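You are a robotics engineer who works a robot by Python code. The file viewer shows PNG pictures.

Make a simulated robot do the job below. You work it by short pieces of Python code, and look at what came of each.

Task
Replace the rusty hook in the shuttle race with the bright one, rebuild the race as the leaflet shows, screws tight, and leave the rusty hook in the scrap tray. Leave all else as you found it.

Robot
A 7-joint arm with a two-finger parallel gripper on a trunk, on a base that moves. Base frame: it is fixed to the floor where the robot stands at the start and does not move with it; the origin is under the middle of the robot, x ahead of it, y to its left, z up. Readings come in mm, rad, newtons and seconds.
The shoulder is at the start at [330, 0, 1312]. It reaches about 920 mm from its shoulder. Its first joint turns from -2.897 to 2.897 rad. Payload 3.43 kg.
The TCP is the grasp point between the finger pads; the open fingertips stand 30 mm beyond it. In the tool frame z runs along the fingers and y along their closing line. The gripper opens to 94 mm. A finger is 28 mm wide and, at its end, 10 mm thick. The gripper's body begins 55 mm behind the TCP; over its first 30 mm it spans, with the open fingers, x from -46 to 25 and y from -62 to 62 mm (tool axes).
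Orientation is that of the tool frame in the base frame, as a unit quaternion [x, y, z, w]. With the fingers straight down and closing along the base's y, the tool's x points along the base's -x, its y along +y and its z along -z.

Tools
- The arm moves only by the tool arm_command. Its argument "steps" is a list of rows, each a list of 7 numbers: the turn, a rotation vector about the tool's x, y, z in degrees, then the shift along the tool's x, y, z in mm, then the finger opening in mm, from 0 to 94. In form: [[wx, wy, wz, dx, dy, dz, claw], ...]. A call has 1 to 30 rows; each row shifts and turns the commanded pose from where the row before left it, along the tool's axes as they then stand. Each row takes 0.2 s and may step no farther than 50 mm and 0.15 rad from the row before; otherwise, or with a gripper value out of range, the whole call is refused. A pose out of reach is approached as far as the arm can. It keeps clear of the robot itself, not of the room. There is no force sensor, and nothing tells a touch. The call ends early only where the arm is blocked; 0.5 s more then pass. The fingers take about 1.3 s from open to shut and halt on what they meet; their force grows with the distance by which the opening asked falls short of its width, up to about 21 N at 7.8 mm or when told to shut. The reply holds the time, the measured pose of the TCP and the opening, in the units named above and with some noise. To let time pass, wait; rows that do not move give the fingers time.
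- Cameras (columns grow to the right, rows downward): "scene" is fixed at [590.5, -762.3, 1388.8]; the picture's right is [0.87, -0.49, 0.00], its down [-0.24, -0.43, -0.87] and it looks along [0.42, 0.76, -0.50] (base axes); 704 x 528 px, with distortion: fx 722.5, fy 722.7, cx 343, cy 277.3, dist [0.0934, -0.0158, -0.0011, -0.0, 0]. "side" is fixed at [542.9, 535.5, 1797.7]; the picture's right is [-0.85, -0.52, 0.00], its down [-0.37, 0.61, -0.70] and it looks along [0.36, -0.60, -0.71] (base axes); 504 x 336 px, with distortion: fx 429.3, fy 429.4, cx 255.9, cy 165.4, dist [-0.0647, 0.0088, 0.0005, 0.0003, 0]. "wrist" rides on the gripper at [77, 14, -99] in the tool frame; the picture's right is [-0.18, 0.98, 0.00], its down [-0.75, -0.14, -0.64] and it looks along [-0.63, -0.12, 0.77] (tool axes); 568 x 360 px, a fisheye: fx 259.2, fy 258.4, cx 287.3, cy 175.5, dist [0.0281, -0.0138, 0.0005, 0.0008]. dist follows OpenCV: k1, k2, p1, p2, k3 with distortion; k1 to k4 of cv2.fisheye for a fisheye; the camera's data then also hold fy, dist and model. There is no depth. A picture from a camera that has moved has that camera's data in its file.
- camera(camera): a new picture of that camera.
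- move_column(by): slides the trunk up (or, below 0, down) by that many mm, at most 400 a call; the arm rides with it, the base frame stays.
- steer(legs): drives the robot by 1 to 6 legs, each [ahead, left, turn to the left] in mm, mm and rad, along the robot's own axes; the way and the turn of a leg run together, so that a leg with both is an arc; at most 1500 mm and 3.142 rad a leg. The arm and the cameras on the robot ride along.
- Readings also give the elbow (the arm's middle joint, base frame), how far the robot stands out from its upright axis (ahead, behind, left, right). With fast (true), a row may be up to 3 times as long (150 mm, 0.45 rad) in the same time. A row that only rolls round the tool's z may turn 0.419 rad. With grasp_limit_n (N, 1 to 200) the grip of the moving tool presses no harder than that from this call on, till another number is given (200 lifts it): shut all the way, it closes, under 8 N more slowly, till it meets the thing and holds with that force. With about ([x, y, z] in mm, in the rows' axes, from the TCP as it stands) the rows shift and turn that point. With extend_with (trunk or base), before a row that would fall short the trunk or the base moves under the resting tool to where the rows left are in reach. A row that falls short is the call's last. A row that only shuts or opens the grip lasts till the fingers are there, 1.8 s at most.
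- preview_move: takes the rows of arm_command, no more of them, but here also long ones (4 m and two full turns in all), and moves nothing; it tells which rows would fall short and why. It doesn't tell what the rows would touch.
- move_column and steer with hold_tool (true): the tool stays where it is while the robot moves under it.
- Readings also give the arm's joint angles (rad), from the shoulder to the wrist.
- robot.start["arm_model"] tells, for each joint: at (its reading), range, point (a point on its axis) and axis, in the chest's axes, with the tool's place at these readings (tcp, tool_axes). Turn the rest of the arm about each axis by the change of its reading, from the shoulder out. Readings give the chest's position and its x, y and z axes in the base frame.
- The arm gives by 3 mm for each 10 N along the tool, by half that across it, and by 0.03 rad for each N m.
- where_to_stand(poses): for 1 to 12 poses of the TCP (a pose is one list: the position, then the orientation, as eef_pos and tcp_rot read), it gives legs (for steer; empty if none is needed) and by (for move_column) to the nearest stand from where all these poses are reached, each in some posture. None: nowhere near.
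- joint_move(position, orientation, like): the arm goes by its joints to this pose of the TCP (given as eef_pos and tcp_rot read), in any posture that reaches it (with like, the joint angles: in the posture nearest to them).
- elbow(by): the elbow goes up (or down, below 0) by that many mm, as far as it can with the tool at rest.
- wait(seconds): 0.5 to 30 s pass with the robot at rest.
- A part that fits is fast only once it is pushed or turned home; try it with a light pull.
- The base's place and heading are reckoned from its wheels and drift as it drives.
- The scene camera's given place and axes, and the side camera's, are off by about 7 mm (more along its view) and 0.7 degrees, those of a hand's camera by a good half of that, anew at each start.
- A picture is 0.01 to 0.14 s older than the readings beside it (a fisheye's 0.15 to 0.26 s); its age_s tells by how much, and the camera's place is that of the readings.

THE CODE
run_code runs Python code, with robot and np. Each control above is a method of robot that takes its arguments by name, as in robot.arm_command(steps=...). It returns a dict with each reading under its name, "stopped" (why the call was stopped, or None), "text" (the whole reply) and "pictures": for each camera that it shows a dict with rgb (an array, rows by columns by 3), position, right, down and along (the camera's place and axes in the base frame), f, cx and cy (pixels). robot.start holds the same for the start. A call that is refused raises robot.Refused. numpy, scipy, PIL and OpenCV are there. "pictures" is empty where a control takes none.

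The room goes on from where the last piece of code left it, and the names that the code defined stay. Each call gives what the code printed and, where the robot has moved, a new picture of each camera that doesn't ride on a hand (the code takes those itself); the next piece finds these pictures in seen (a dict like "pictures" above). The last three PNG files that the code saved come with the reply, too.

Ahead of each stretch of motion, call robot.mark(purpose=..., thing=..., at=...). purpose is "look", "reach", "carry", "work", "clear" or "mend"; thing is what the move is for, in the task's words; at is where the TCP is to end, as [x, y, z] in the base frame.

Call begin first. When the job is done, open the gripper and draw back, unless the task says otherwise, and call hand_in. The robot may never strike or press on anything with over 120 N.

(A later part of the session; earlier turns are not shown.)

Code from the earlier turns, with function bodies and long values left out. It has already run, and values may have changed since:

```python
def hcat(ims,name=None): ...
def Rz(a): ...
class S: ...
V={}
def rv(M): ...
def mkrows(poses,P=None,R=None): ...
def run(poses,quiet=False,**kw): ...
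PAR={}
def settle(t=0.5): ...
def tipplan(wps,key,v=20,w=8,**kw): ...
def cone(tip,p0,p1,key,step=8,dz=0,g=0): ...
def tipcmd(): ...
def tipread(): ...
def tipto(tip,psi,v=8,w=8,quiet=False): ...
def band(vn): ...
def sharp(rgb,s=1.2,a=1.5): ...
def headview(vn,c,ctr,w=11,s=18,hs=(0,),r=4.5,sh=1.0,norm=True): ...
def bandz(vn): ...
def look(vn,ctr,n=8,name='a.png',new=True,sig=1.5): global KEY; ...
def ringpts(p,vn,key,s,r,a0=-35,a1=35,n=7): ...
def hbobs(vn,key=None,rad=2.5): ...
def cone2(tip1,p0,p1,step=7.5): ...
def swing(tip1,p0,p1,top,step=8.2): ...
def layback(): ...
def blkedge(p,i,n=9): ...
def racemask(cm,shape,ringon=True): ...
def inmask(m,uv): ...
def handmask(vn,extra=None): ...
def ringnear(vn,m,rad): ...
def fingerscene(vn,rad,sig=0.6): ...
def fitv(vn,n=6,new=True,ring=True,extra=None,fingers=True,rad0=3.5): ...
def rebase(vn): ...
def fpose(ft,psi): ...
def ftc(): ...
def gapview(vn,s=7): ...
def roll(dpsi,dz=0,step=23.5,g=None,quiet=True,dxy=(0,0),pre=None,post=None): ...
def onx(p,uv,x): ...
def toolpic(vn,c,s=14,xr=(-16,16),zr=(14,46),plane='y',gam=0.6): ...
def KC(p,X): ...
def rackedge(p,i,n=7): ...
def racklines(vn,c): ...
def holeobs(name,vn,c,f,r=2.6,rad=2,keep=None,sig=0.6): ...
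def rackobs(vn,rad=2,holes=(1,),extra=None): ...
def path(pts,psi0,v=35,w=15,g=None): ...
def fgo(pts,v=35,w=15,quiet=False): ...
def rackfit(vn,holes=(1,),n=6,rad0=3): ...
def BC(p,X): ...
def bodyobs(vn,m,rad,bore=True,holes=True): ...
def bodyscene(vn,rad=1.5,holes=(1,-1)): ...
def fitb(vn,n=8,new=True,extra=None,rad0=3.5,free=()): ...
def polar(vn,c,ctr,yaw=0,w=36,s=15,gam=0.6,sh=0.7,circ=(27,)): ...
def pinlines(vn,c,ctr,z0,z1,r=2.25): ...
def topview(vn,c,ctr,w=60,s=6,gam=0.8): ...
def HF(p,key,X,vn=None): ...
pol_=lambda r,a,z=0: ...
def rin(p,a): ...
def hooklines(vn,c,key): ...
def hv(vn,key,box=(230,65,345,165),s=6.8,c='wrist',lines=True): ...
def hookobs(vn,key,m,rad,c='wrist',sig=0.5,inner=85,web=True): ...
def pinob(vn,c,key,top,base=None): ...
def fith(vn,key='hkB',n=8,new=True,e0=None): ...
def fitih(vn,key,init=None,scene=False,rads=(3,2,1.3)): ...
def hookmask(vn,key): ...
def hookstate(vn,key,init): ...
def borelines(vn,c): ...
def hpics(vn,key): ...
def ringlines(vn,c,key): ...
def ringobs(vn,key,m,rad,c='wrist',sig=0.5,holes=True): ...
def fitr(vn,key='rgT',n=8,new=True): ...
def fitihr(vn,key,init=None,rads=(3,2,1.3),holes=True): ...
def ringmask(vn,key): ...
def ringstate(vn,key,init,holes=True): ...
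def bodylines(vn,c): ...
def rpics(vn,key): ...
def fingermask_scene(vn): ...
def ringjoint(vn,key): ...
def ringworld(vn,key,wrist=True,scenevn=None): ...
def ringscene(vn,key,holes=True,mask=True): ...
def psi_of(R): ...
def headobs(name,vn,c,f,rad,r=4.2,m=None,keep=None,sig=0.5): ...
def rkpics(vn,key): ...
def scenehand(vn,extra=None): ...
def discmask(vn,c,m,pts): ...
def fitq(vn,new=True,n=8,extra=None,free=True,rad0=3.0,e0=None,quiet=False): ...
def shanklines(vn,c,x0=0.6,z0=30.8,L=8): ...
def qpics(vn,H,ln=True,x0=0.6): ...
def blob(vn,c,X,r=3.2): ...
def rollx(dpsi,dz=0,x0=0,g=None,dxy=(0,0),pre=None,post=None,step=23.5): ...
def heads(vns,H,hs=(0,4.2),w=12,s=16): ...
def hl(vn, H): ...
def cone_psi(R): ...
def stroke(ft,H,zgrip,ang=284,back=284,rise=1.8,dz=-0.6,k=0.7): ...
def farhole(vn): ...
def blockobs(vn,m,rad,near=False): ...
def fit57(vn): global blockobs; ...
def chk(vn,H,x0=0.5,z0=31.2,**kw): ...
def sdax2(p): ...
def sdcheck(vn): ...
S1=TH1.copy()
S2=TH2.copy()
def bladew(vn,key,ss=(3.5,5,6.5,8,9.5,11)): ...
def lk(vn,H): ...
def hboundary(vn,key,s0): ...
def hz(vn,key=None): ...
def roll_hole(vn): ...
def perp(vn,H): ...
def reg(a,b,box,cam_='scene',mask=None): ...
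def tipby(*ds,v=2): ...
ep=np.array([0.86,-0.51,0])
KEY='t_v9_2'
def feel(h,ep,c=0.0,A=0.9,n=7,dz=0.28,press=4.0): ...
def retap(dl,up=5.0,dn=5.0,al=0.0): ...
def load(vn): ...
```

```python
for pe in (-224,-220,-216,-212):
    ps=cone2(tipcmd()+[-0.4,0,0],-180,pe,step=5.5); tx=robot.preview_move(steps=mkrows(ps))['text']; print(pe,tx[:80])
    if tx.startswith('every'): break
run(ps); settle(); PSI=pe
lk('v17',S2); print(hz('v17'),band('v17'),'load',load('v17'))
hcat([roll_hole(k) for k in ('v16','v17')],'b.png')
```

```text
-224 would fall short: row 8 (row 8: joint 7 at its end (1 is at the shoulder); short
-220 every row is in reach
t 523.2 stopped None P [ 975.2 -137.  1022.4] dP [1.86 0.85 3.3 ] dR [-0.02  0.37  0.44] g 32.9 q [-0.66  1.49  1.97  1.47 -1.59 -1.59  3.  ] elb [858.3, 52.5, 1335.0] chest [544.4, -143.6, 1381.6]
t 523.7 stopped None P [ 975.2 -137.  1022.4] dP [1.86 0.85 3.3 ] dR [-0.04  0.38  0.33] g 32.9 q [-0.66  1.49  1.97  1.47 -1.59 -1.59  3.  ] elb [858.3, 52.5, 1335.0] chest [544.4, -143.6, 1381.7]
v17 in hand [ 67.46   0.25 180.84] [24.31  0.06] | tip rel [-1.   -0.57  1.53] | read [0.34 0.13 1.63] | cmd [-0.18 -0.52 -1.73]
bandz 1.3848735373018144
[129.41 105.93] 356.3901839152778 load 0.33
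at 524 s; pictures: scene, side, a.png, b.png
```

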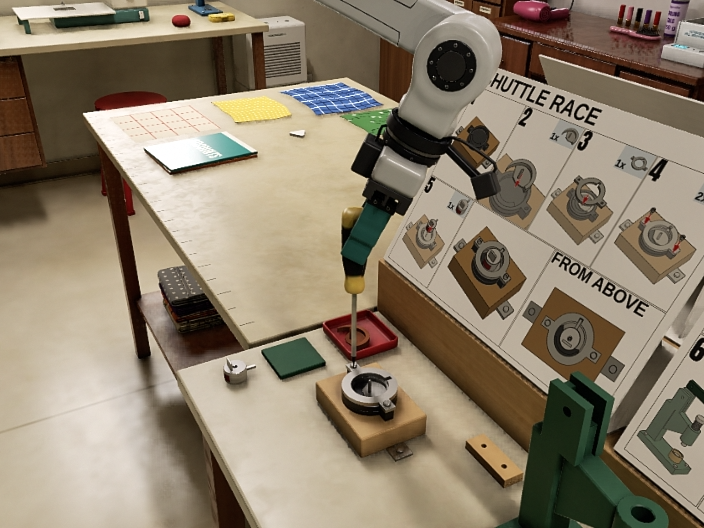

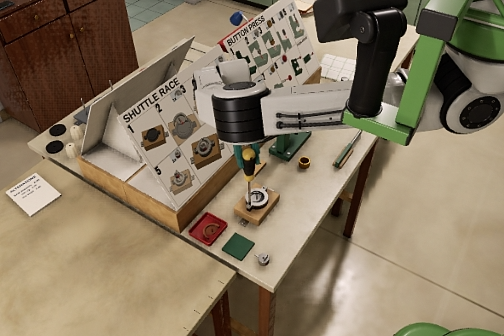

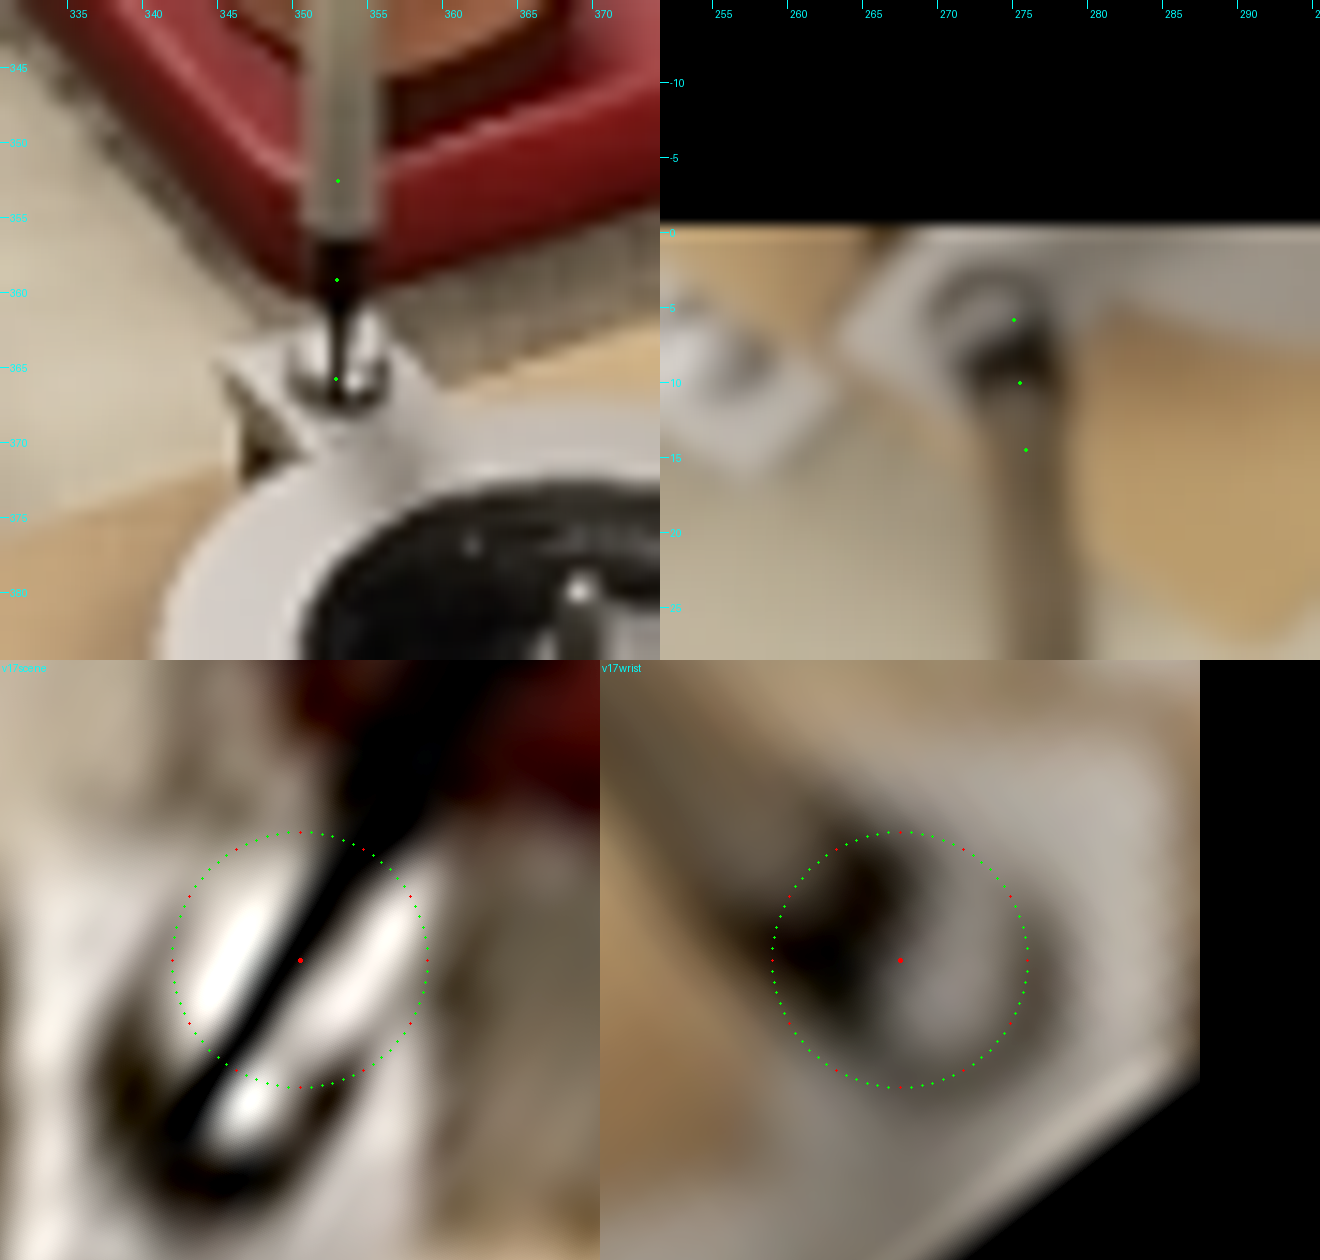

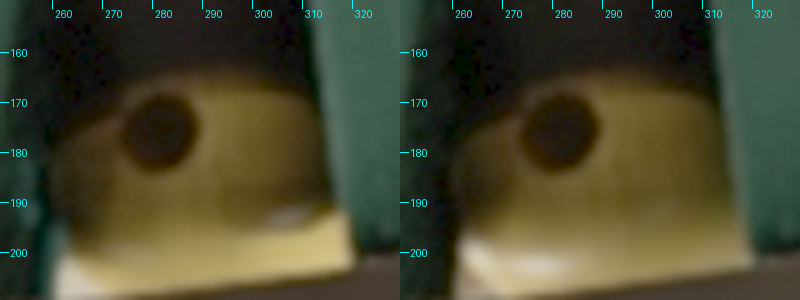

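```python
PAR[KEY][:]=[67.3,-0.5,180.4,np.radians(24.2),np.radians(-0.5)]
ps0=tipplan([(tipcmd()+[0,0,2.5],None,0,3)],KEY,ease=False)
P_,R_=S.Pc,S.Rc; S.Pc,S.Rc=ps0[-1][0],ps0[-1][1]; ps=swing(S2+[1.5,-0.2,6.3],-220,-40,S1[2]+12); S.Pc,S.Rc=P_,R_
robot.mark(purpose="work",thing="far screw",at=[float(a) for a in ps[-1][0]])
run(ps0+ps); settle()
lk('v18',S2); print(hz('v18'),band('v18'),perp('v18',S2),load('v18'))
```

```text
t 529.3 stopped None P [ 954.7 -120.  1025.5] dP [ 0.02  1.87 -1.2 ] dR [-0.15  0.12  0.01] g 32.9 q [-1.24  1.41  1.92  2.   -1.19 -0.92 -0.18] elb [699.1, 187.1, 1305.8] chest [545.3, -143.2, 1381.4]
t 529.8 stopped None P [ 954.7 -120.  1025.6] dP [ 0.02  1.87 -1.1 ] dR [-0.18  0.22 -0.27] g 32.9 q [-1.24  1.41  1.92  2.   -1.19 -0.92 -0.17] elb [699.1, 187.1, 1305.8] chest [545.2, -143.2, 1381.5]
v18 in hand [ 68.03  -0.6  180.18] [24.4  -0.58] | tip rel [-1.34  1.55  5.22] | read [0.09 1.44 5.08] | cmd [0.85 0.21 6.2 ]
bandz 6.0195001268538135
[132.71 109.42] 352.49144101753336 [-1.97 -2.21 -2.17] -0.27
at 530 s; pictures: scene, side, a.png
```

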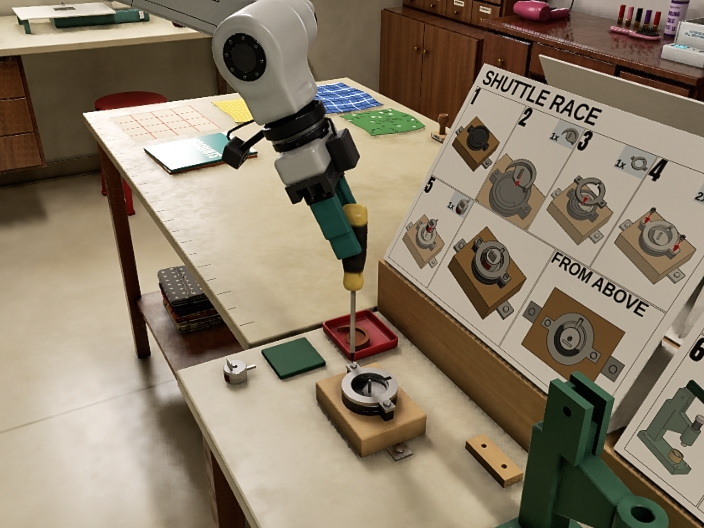

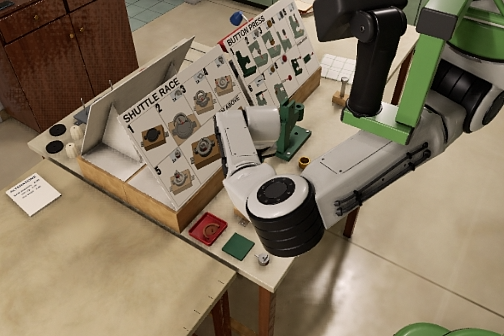

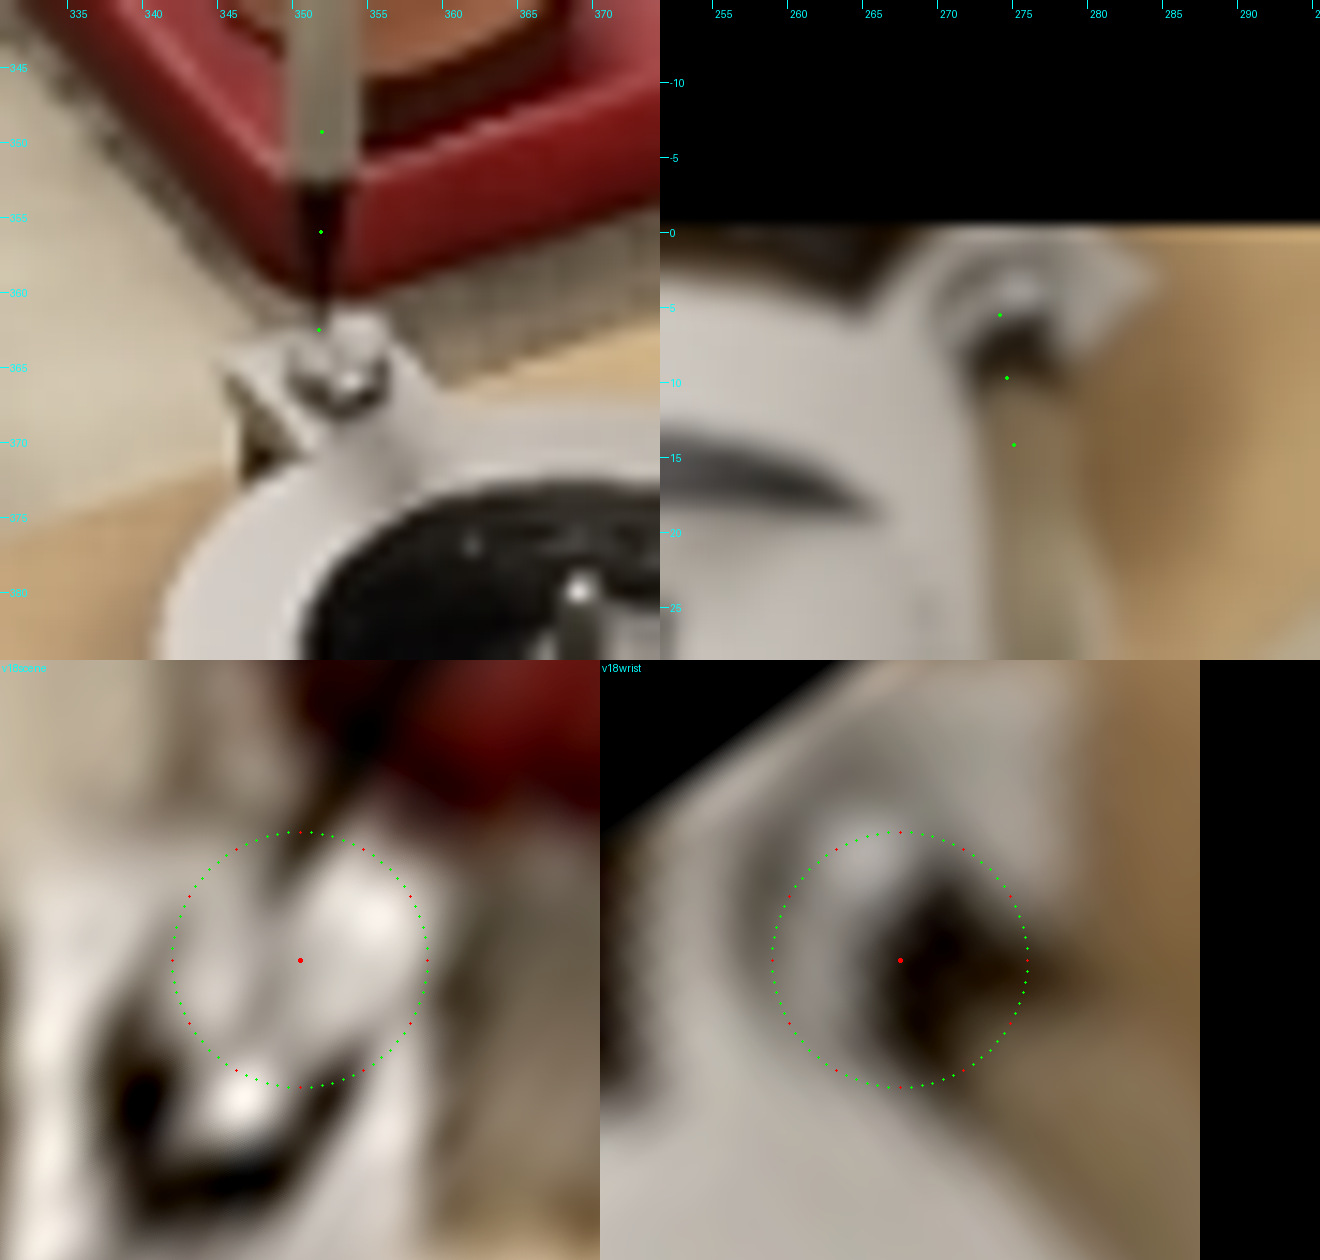

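```python
ea=np.array([-ep[1],ep[0],0]); d=ep*2.05-ea*0.5; t0=tipcmd()
run(tipplan([(t0+d+[0,0,0.3],None,0,1.5),(t0+d+[0,0,-1.9],None,0,1.2),(t0+d+[0,0,-4.8],None,0,2.5)],KEY)); settle()
lk('v19',S2); print(hz('v19'),band('v19'),perp('v19',S2),load('v19'))
```

```text
t 531.0 stopped None P [ 956.4 -121.8 1024.7] dP [0.21 1.54 2.8 ] dR [-0.28  0.26 -0.29] g 32.9 q [-1.23  1.4   1.92  2.   -1.19 -0.92 -0.18] elb [701.3, 185.7, 1305.3] chest [544.9, -143.1, 1381.8]
t 531.5 stopped None P [ 956.4 -121.7 1024.7] dP [0.21 1.64 2.8 ] dR [-0.28  0.26 -0.29] g 32.9 q [-1.23  1.4   1.92  2.   -1.19 -0.92 -0.17] elb [701.3, 185.7, 1305.3] chest [544.9, -143.1, 1381.7]
v19 in hand [ 68.2   -0.67 180.02] [24.46 -0.64] | tip rel [-0.17 -0.12  4.04] | read [ 1.45 -0.53  4.28] | cmd [ 2.15 -1.18  1.48]
bandz 4.942076572314932
[131.14 108.  ] 353.6284319533912 [0.14 0.2  0.19] -0.29
at 532 s; pictures: scene, side, a.png
```

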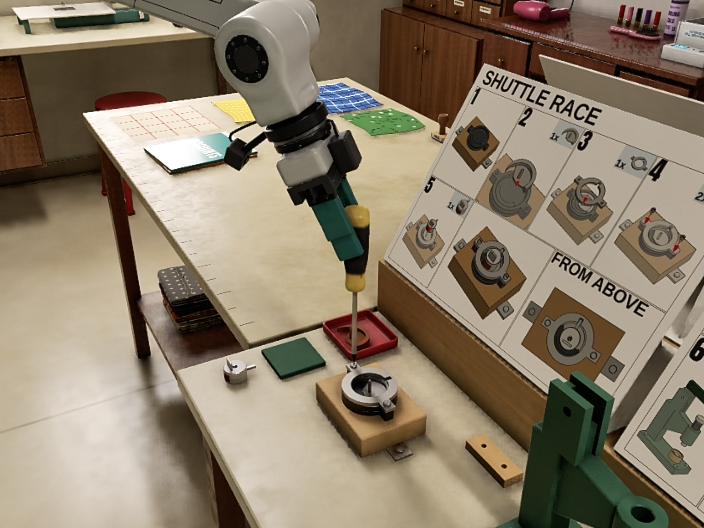

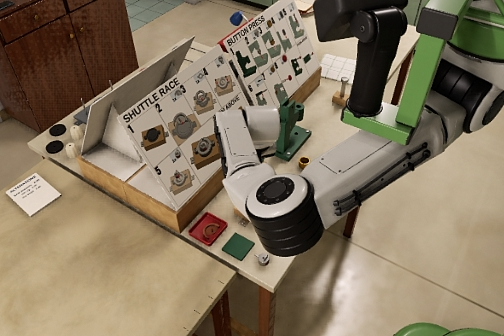

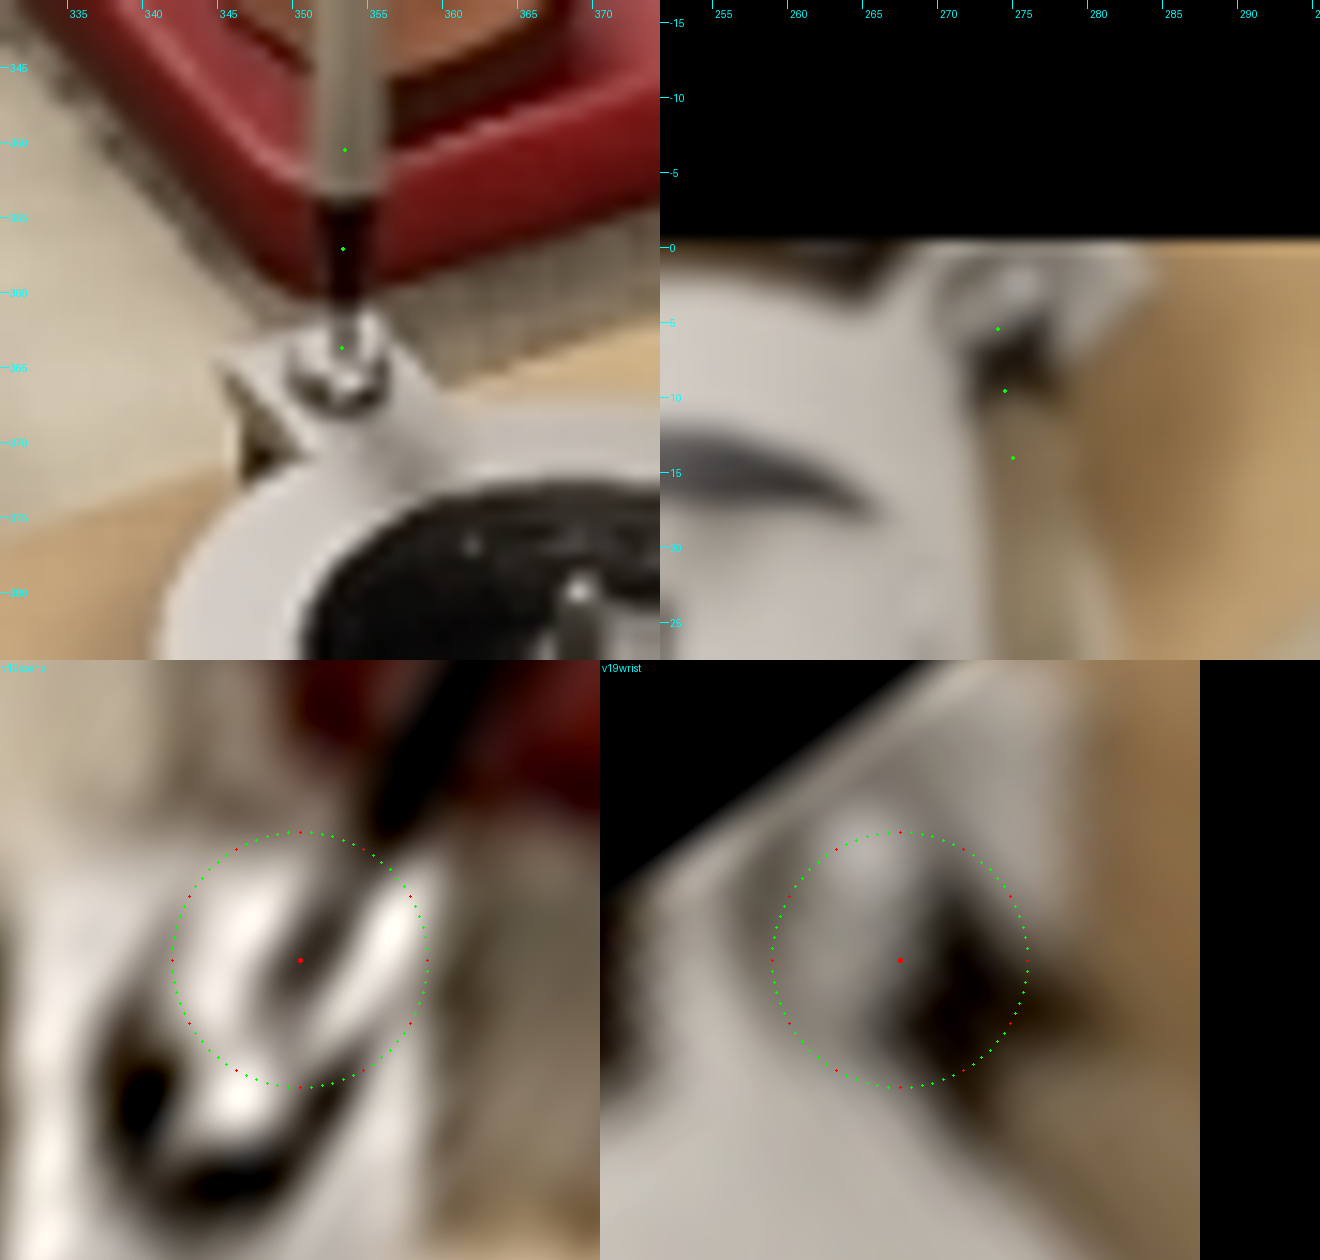

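```python
retap(-0.5,up=4.4,dn=4.4)
lk('v20',S2); print(hz('v20'),band('v20'),perp('v20',S2),load('v20'))
```

```text
t 532.9 stopped None P [ 955.4 -121.8 1024.9] dP [-0.36  1.29  3.  ] dR [-0.3   0.29 -0.15] g 32.9 q [-1.23  1.4   1.92  2.   -1.19 -0.91 -0.17] elb [701.3, 186.4, 1304.9] chest [544.9, -143.1, 1381.8]
t 533.4 stopped None P [ 955.4 -121.8 1024.9] dP [-0.36  1.29  3.  ] dR [-0.3   0.29 -0.15] g 32.9 q [-1.23  1.4   1.92  2.   -1.19 -0.91 -0.17] elb [701.3, 186.4, 1304.9] chest [544.9, -143.2, 1381.7]
v20 in hand [ 68.35  -0.52 179.92] [24.53 -0.55] | tip rel [-0.04  0.74  4.17] | read [ 0.33 -0.43  4.5 ] | cmd [ 1.68 -0.7   1.51]
bandz 4.618072499070308
[131.6  108.29] 353.48044150187235 [ 0.06  0.   -0.1 ] -0.15
at 533 s; pictures: scene, side, a.png
```

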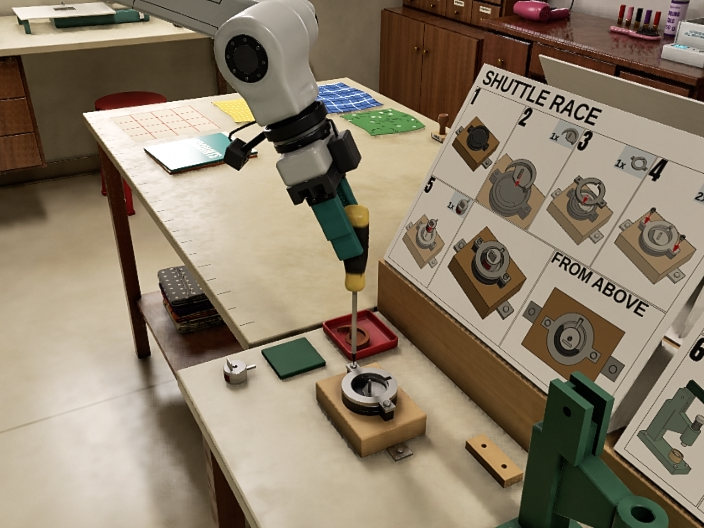

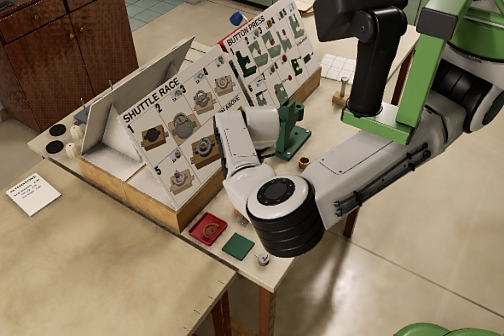

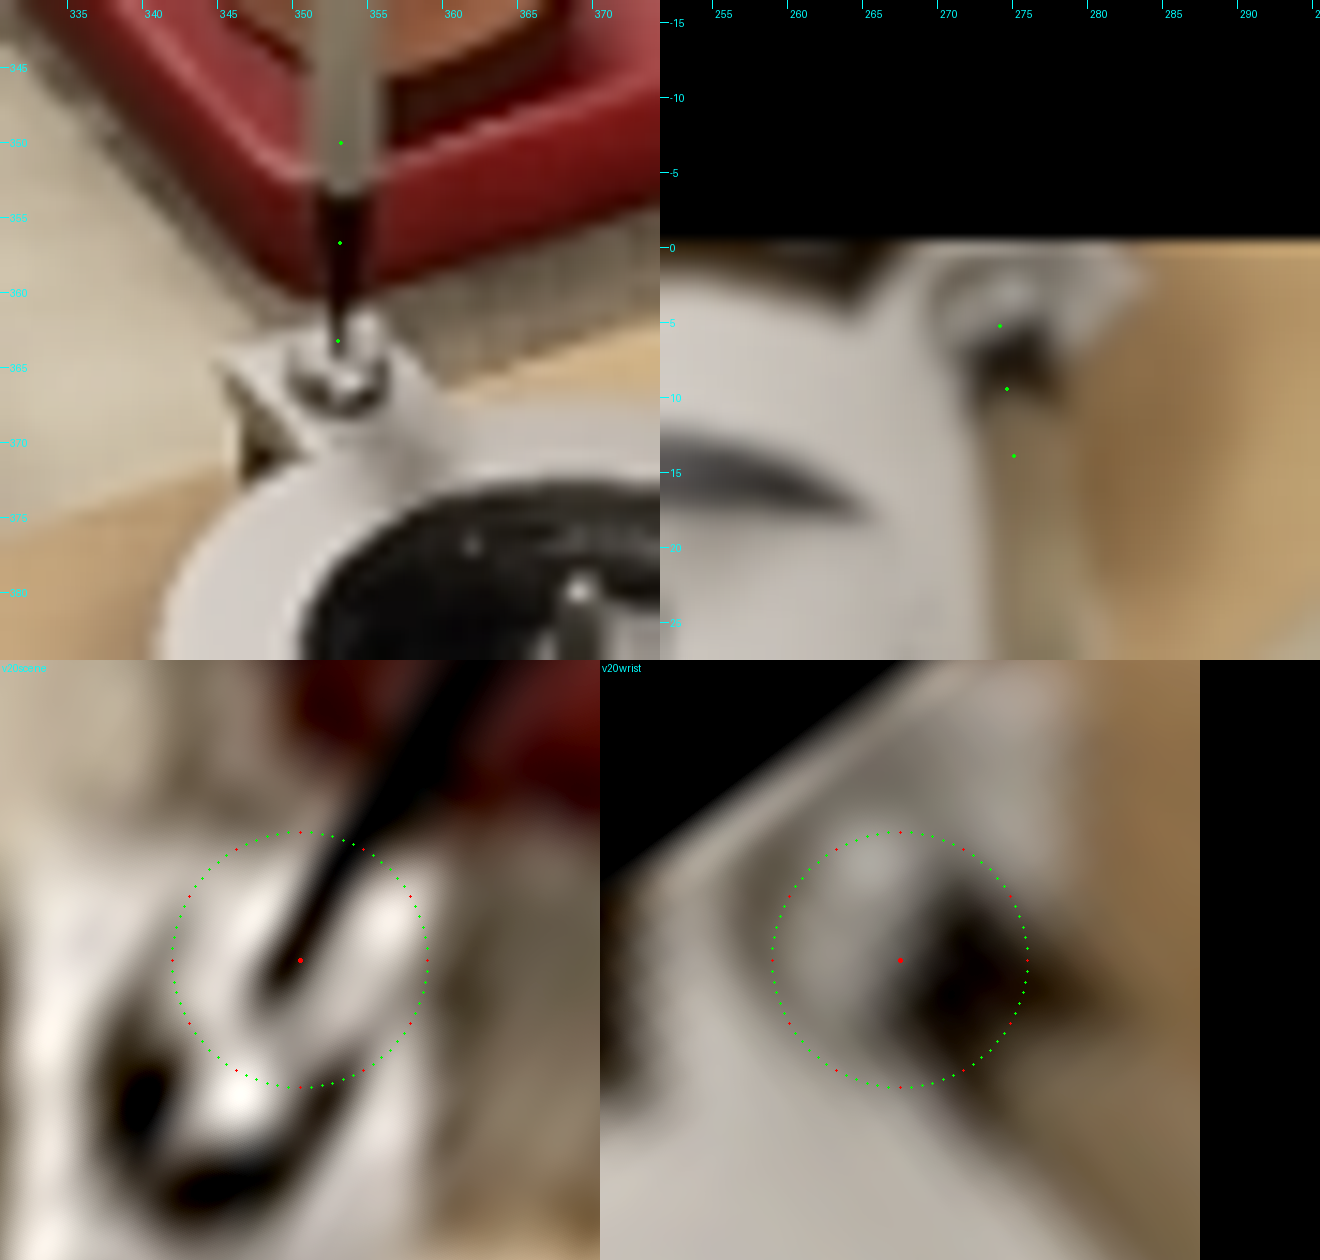

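```python
K0=KEY; KEY='t_v17'; print(perp('v17',S2)); KEY=K0
def retap2(dl,dpsi,up=4.4,al=0.0):
    t0=tipcmd(); ea=np.array([-ep[1],ep[0],0]); d=ep*dl+ea*al; R1=Rz(dpsi)@S.Rc
    run(tipplan([(t0+d*0.3+[0,0,up-0.4],None,0,3),(t0+d+[0,0,up+0.2],R1,0,1.5),(t0+d+[0,0,up-2.2],R1,0,1.2),(t0+d,R1,0,2.5)],KEY,w=3)); settle()
retap2(-0.4,3.0,al=-0.3)
lk('v21',S2); print(hz('v21'),band('v21'),perp('v21',S2),load('v21'))
```

```text
[-0.39 -0.29 -0.03]
t 535.1 stopped None P [ 955.3 -122.2 1022.3] dP [0.36 1.45 0.4 ] dR [ 0.06 -0.1   0.3 ] g 32.9 q [-1.23  1.38  1.91  2.02 -1.13 -0.94 -0.27] elb [701.7, 185.4, 1301.6] chest [545.0, -143.1, 1381.7]
t 535.6 stopped None P [ 955.4 -122.3 1022.3] dP [0.46 1.35 0.4 ] dR [0.05 0.14 0.16] g 32.9 q [-1.23  1.38  1.91  2.02 -1.13 -0.94 -0.27] elb [701.7, 185.4, 1301.6] chest [545.1, -143.1, 1381.6]
v21 in hand [ 68.35  -0.51 179.73] [24.49 -0.51] | tip rel [-0.19  1.6   1.98] | read [1.12 0.84 2.06] | cmd [ 1.12 -0.7   1.68]
bandz 2.575100542285327
[129.27 106.02] 354.5321251096885 [-0.56 -0.68 -0.58] 0.16
at 536 s; pictures: scene, side, a.png
```

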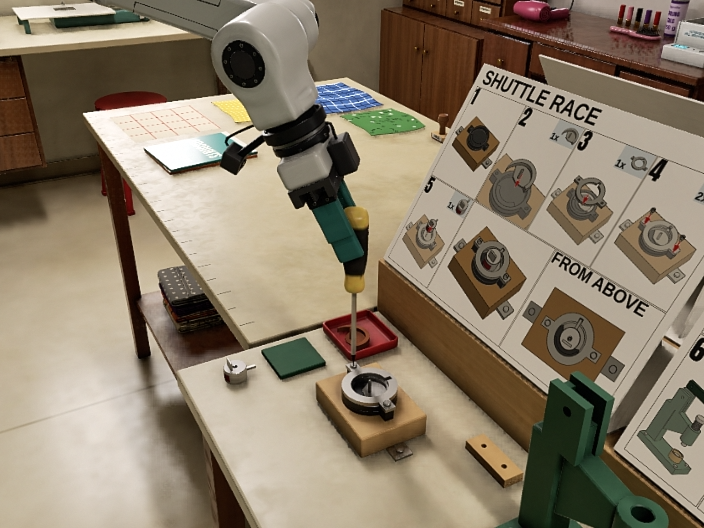

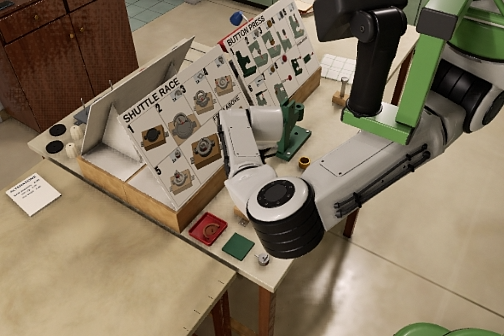

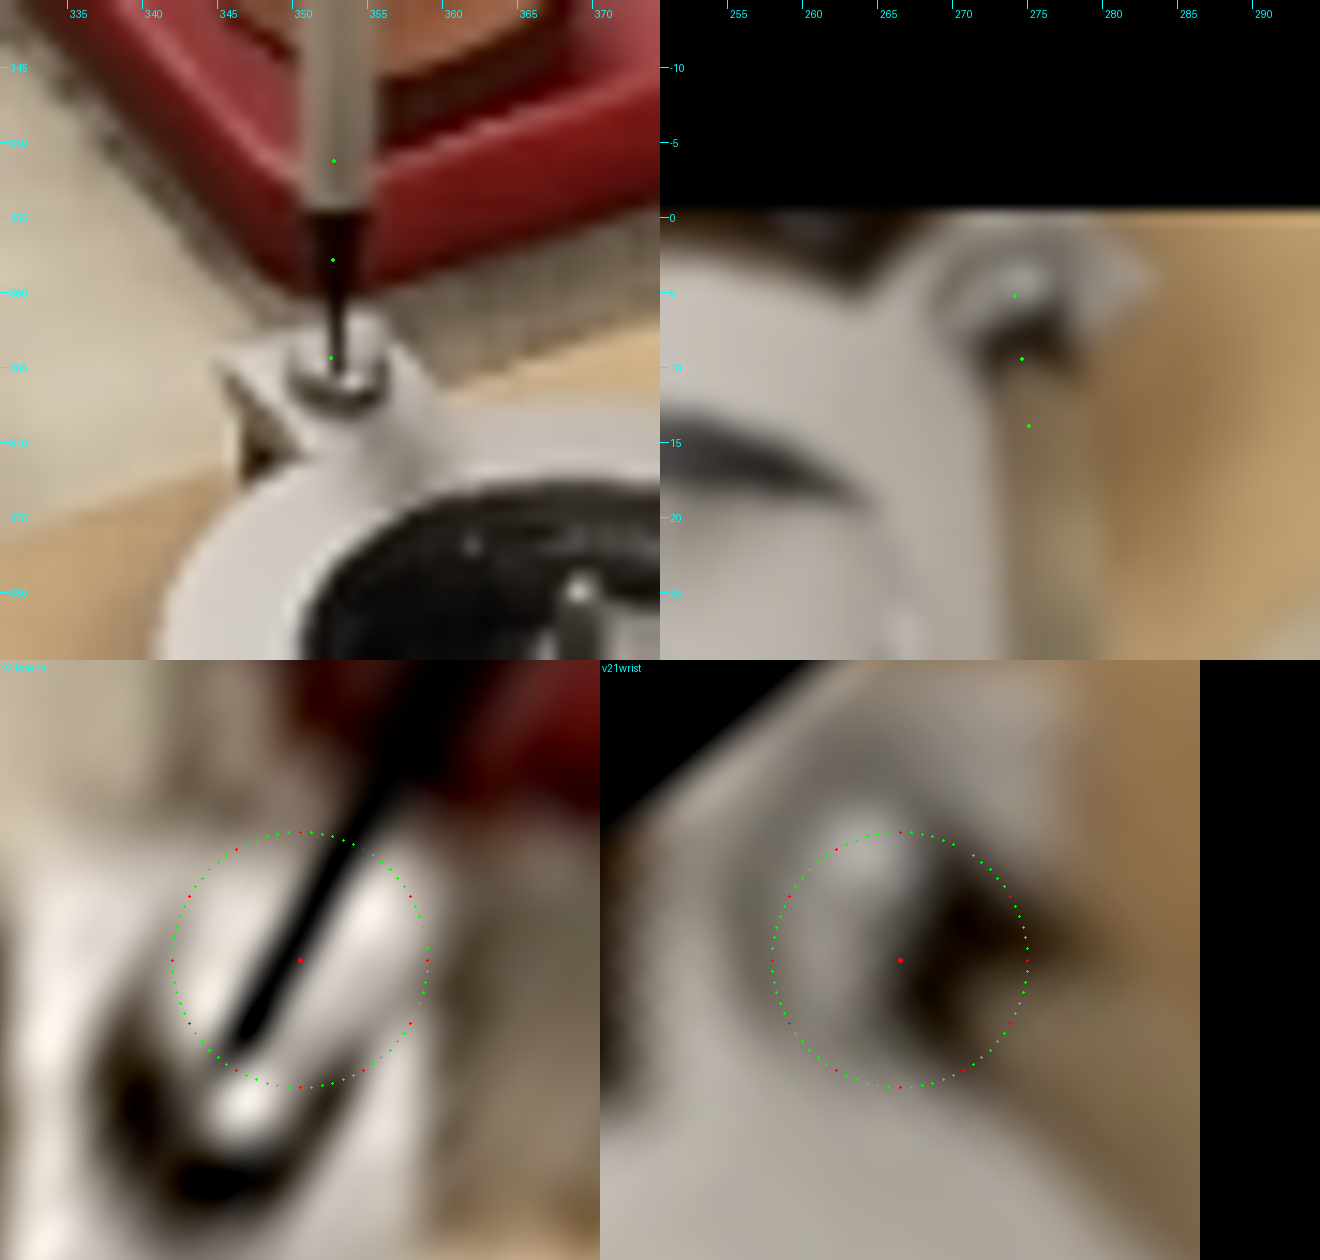

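```python
run(cone2(tipcmd()+[-0.4,-0.5,-3.0],-37,-43,step=2),quiet=True); PSI=-43
for i,(pe,dd) in enumerate(((-90,[0,0.8,-0.1]),(-135,[-0.4,0.3,-0.1]))):
    run(cone2(tipcmd()+dd,PSI,pe,step=5.9)); l0=np.degrees(rv(S.R@S.Rc.T))[2]; settle(); PSI=pe; vn=f'v22_{i}'
    lk(vn,S2); print(pe,hz(vn),band(vn),'load',round(l0,2),load(vn))
    if l0>0.9: break
hcat([roll_hole(k) for k in ('v21',vn)],'b.png')
```

```text
t 538.6 stopped None P [ 963.6 -115.4 1022.1] dP [0.53 1.53 3.36] dR [-0.52  0.08  0.98] g 32.9 q [-1.17  1.39  1.95  1.72 -1.73 -0.99  1.11] elb [716.0, 177.4, 1301.8] chest [545.6, -143.6, 1381.7]
t 539.1 stopped None P [ 963.5 -115.8 1022.2] dP [0.43 1.13 3.46] dR [-0.34 -0.    0.58] g 32.9 q [-1.17  1.39  1.95  1.72 -1.73 -0.99  1.11] elb [720.1, 176.4, 1303.8] chest [545.6, -143.6, 1381.5]
v22_0 in hand [ 68.83   0.15 179.47] [24.57 -0.15] | tip rel [1.35 0.27 2.12] | read [1.94 0.14 2.16] | cmd [ 1.38  0.15 -1.38]
bandz 2.570254631147691
-90 [129.12 106.08] 354.72478559438133 load 0.98 0.58
at 539 s; pictures: scene, side, a.png, b.png
```

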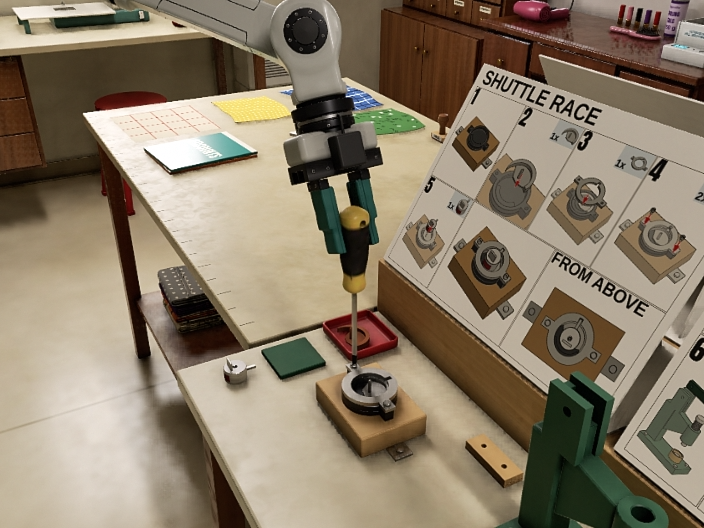

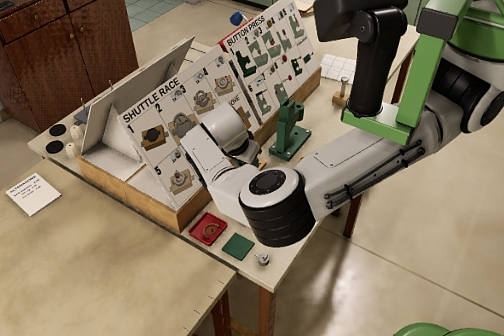

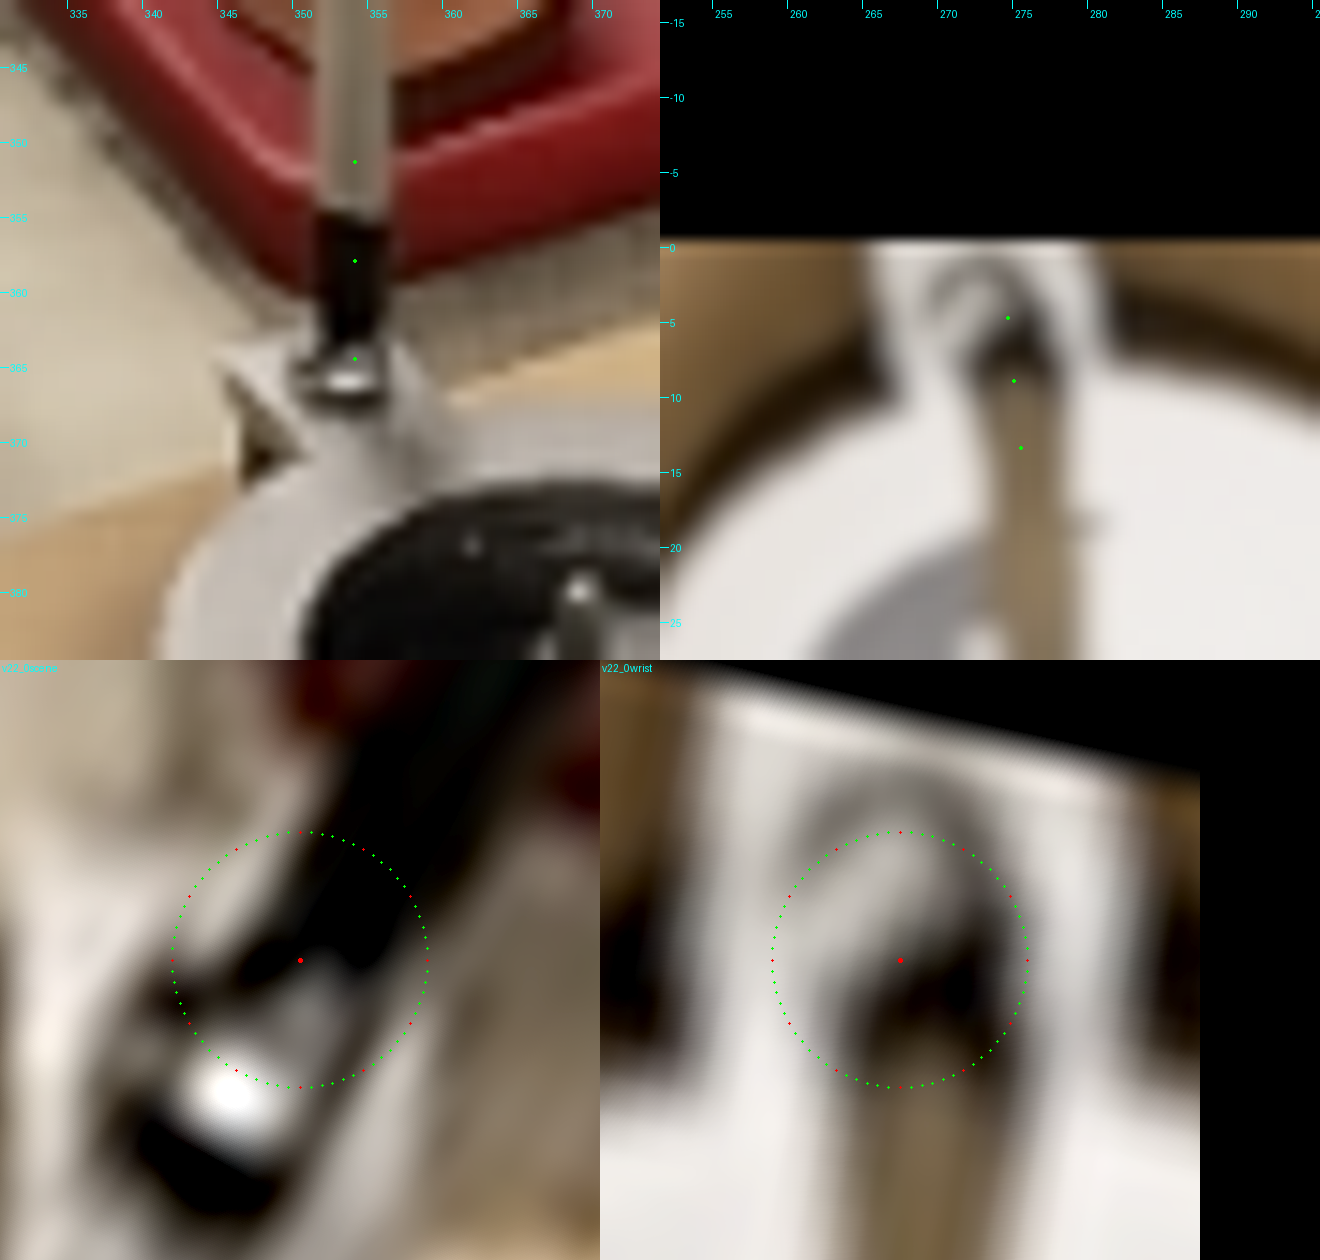

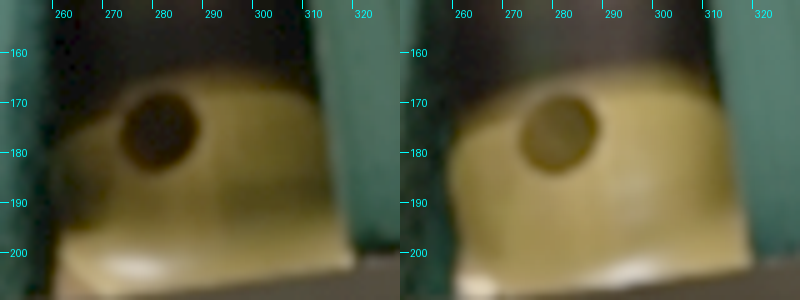

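```python
def turn(pe,dd,vn,H,step=5):
    global PSI
    run(cone2(tipcmd()+np.array(dd,float),PSI,pe,step=step)); l0=np.degrees(rv(S.R@S.Rc.T))[2]; settle(); PSI=pe
    lk(vn,H); print(pe,hz(vn),band(vn),'load',round(l0,2),load(vn)); hcat([roll_hole(k) for k in ('v21',vn)],'b.png')
turn(-125,[-0.5,-0.2,-0.1],'v23',S2)
```

```text
t 541.0 stopped None P [ 974.3 -117.5 1023.3] dP [3.48 1.17 4.67] dR [-0.55  0.27  1.51] g 32.9 q [-1.02  1.37  1.91  1.52 -1.84 -1.27  1.74] elb [767.8, 146.2, 1298.4] chest [545.1, -143.7, 1382.9]
t 541.5 stopped None P [ 974.3 -117.7 1023.3] dP [3.48 0.97 4.67] dR [-0.47  0.31  1.39] g 32.9 q [-1.02  1.37  1.91  1.52 -1.84 -1.27  1.74] elb [766.2, 145.1, 1298.7] chest [545.2, -143.8, 1382.9]
v23 in hand [ 68.78   0.52 179.45] [24.6   0.09] | tip rel [ 1.64 -0.29  3.04] | read [ 3.9  -1.07  3.36] | cmd [ 1.16 -0.3  -1.44]
bandz 1.3428584601025477
-125 [129.89 106.79] 355.626072866196 load 1.51 1.39
at 541 s; pictures: scene, side, a.png, b.png
```

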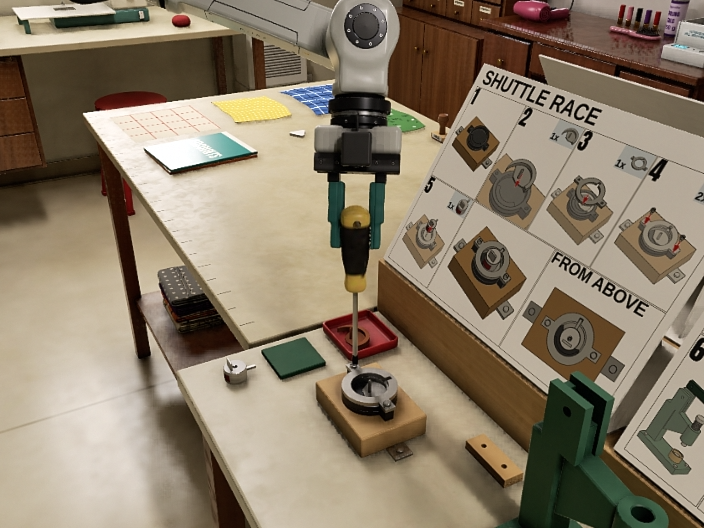

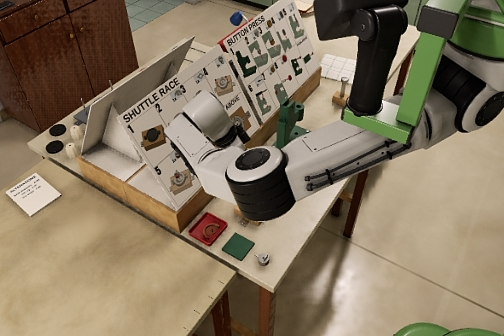

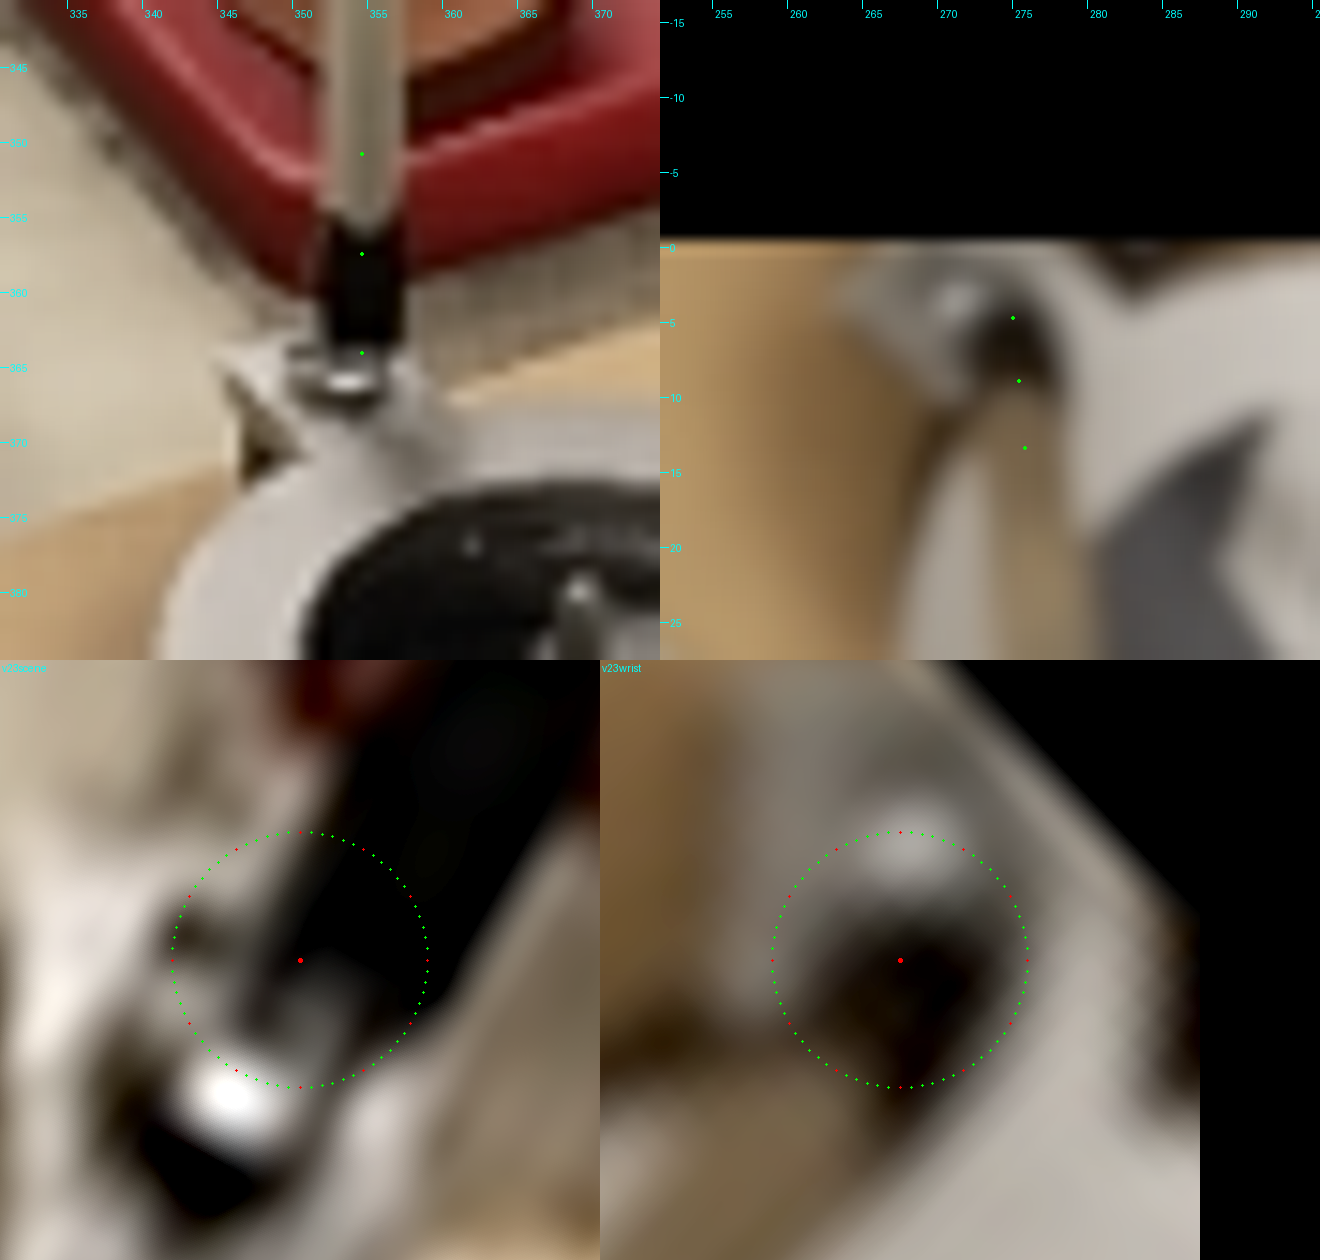

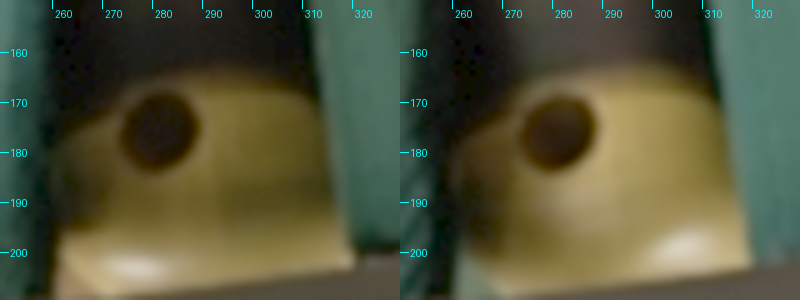

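```python
turn(-150,[-0.8,0.1,0],'v24',S2,step=4.2)
```

```text
t 543.0 stopped None P [ 976.2 -121.  1021.3] dP [1.84 1.74 2.68] dR [-0.52 -0.07  1.22] g 33.6 q [-0.9   1.4   1.92  1.42 -1.84 -1.41  2.12] elb [801.0, 117.2, 1305.4] chest [544.0, -144.8, 1384.3]
t 543.5 stopped None P [ 976.2 -120.9 1021.3] dP [1.84 1.84 2.68] dR [-0.52 -0.07  1.22] g 33.4 q [-0.9   1.4   1.92  1.42 -1.84 -1.41  2.12] elb [801.0, 117.2, 1305.4] chest [543.9, -144.7, 1384.2]
v24 in hand [ 67.88   0.64 179.34] [25.52  0.09] | tip rel [ 0.7  -1.23  1.83] | read [ 1.99 -0.8   1.77] | cmd [-0.24 -0.68 -0.96]
bandz 1.9762476290298991
-150 [129.94 106.42] 355.94475235046247 load 1.22 1.23
at 543 s; pictures: scene, side, a.png, b.png
```

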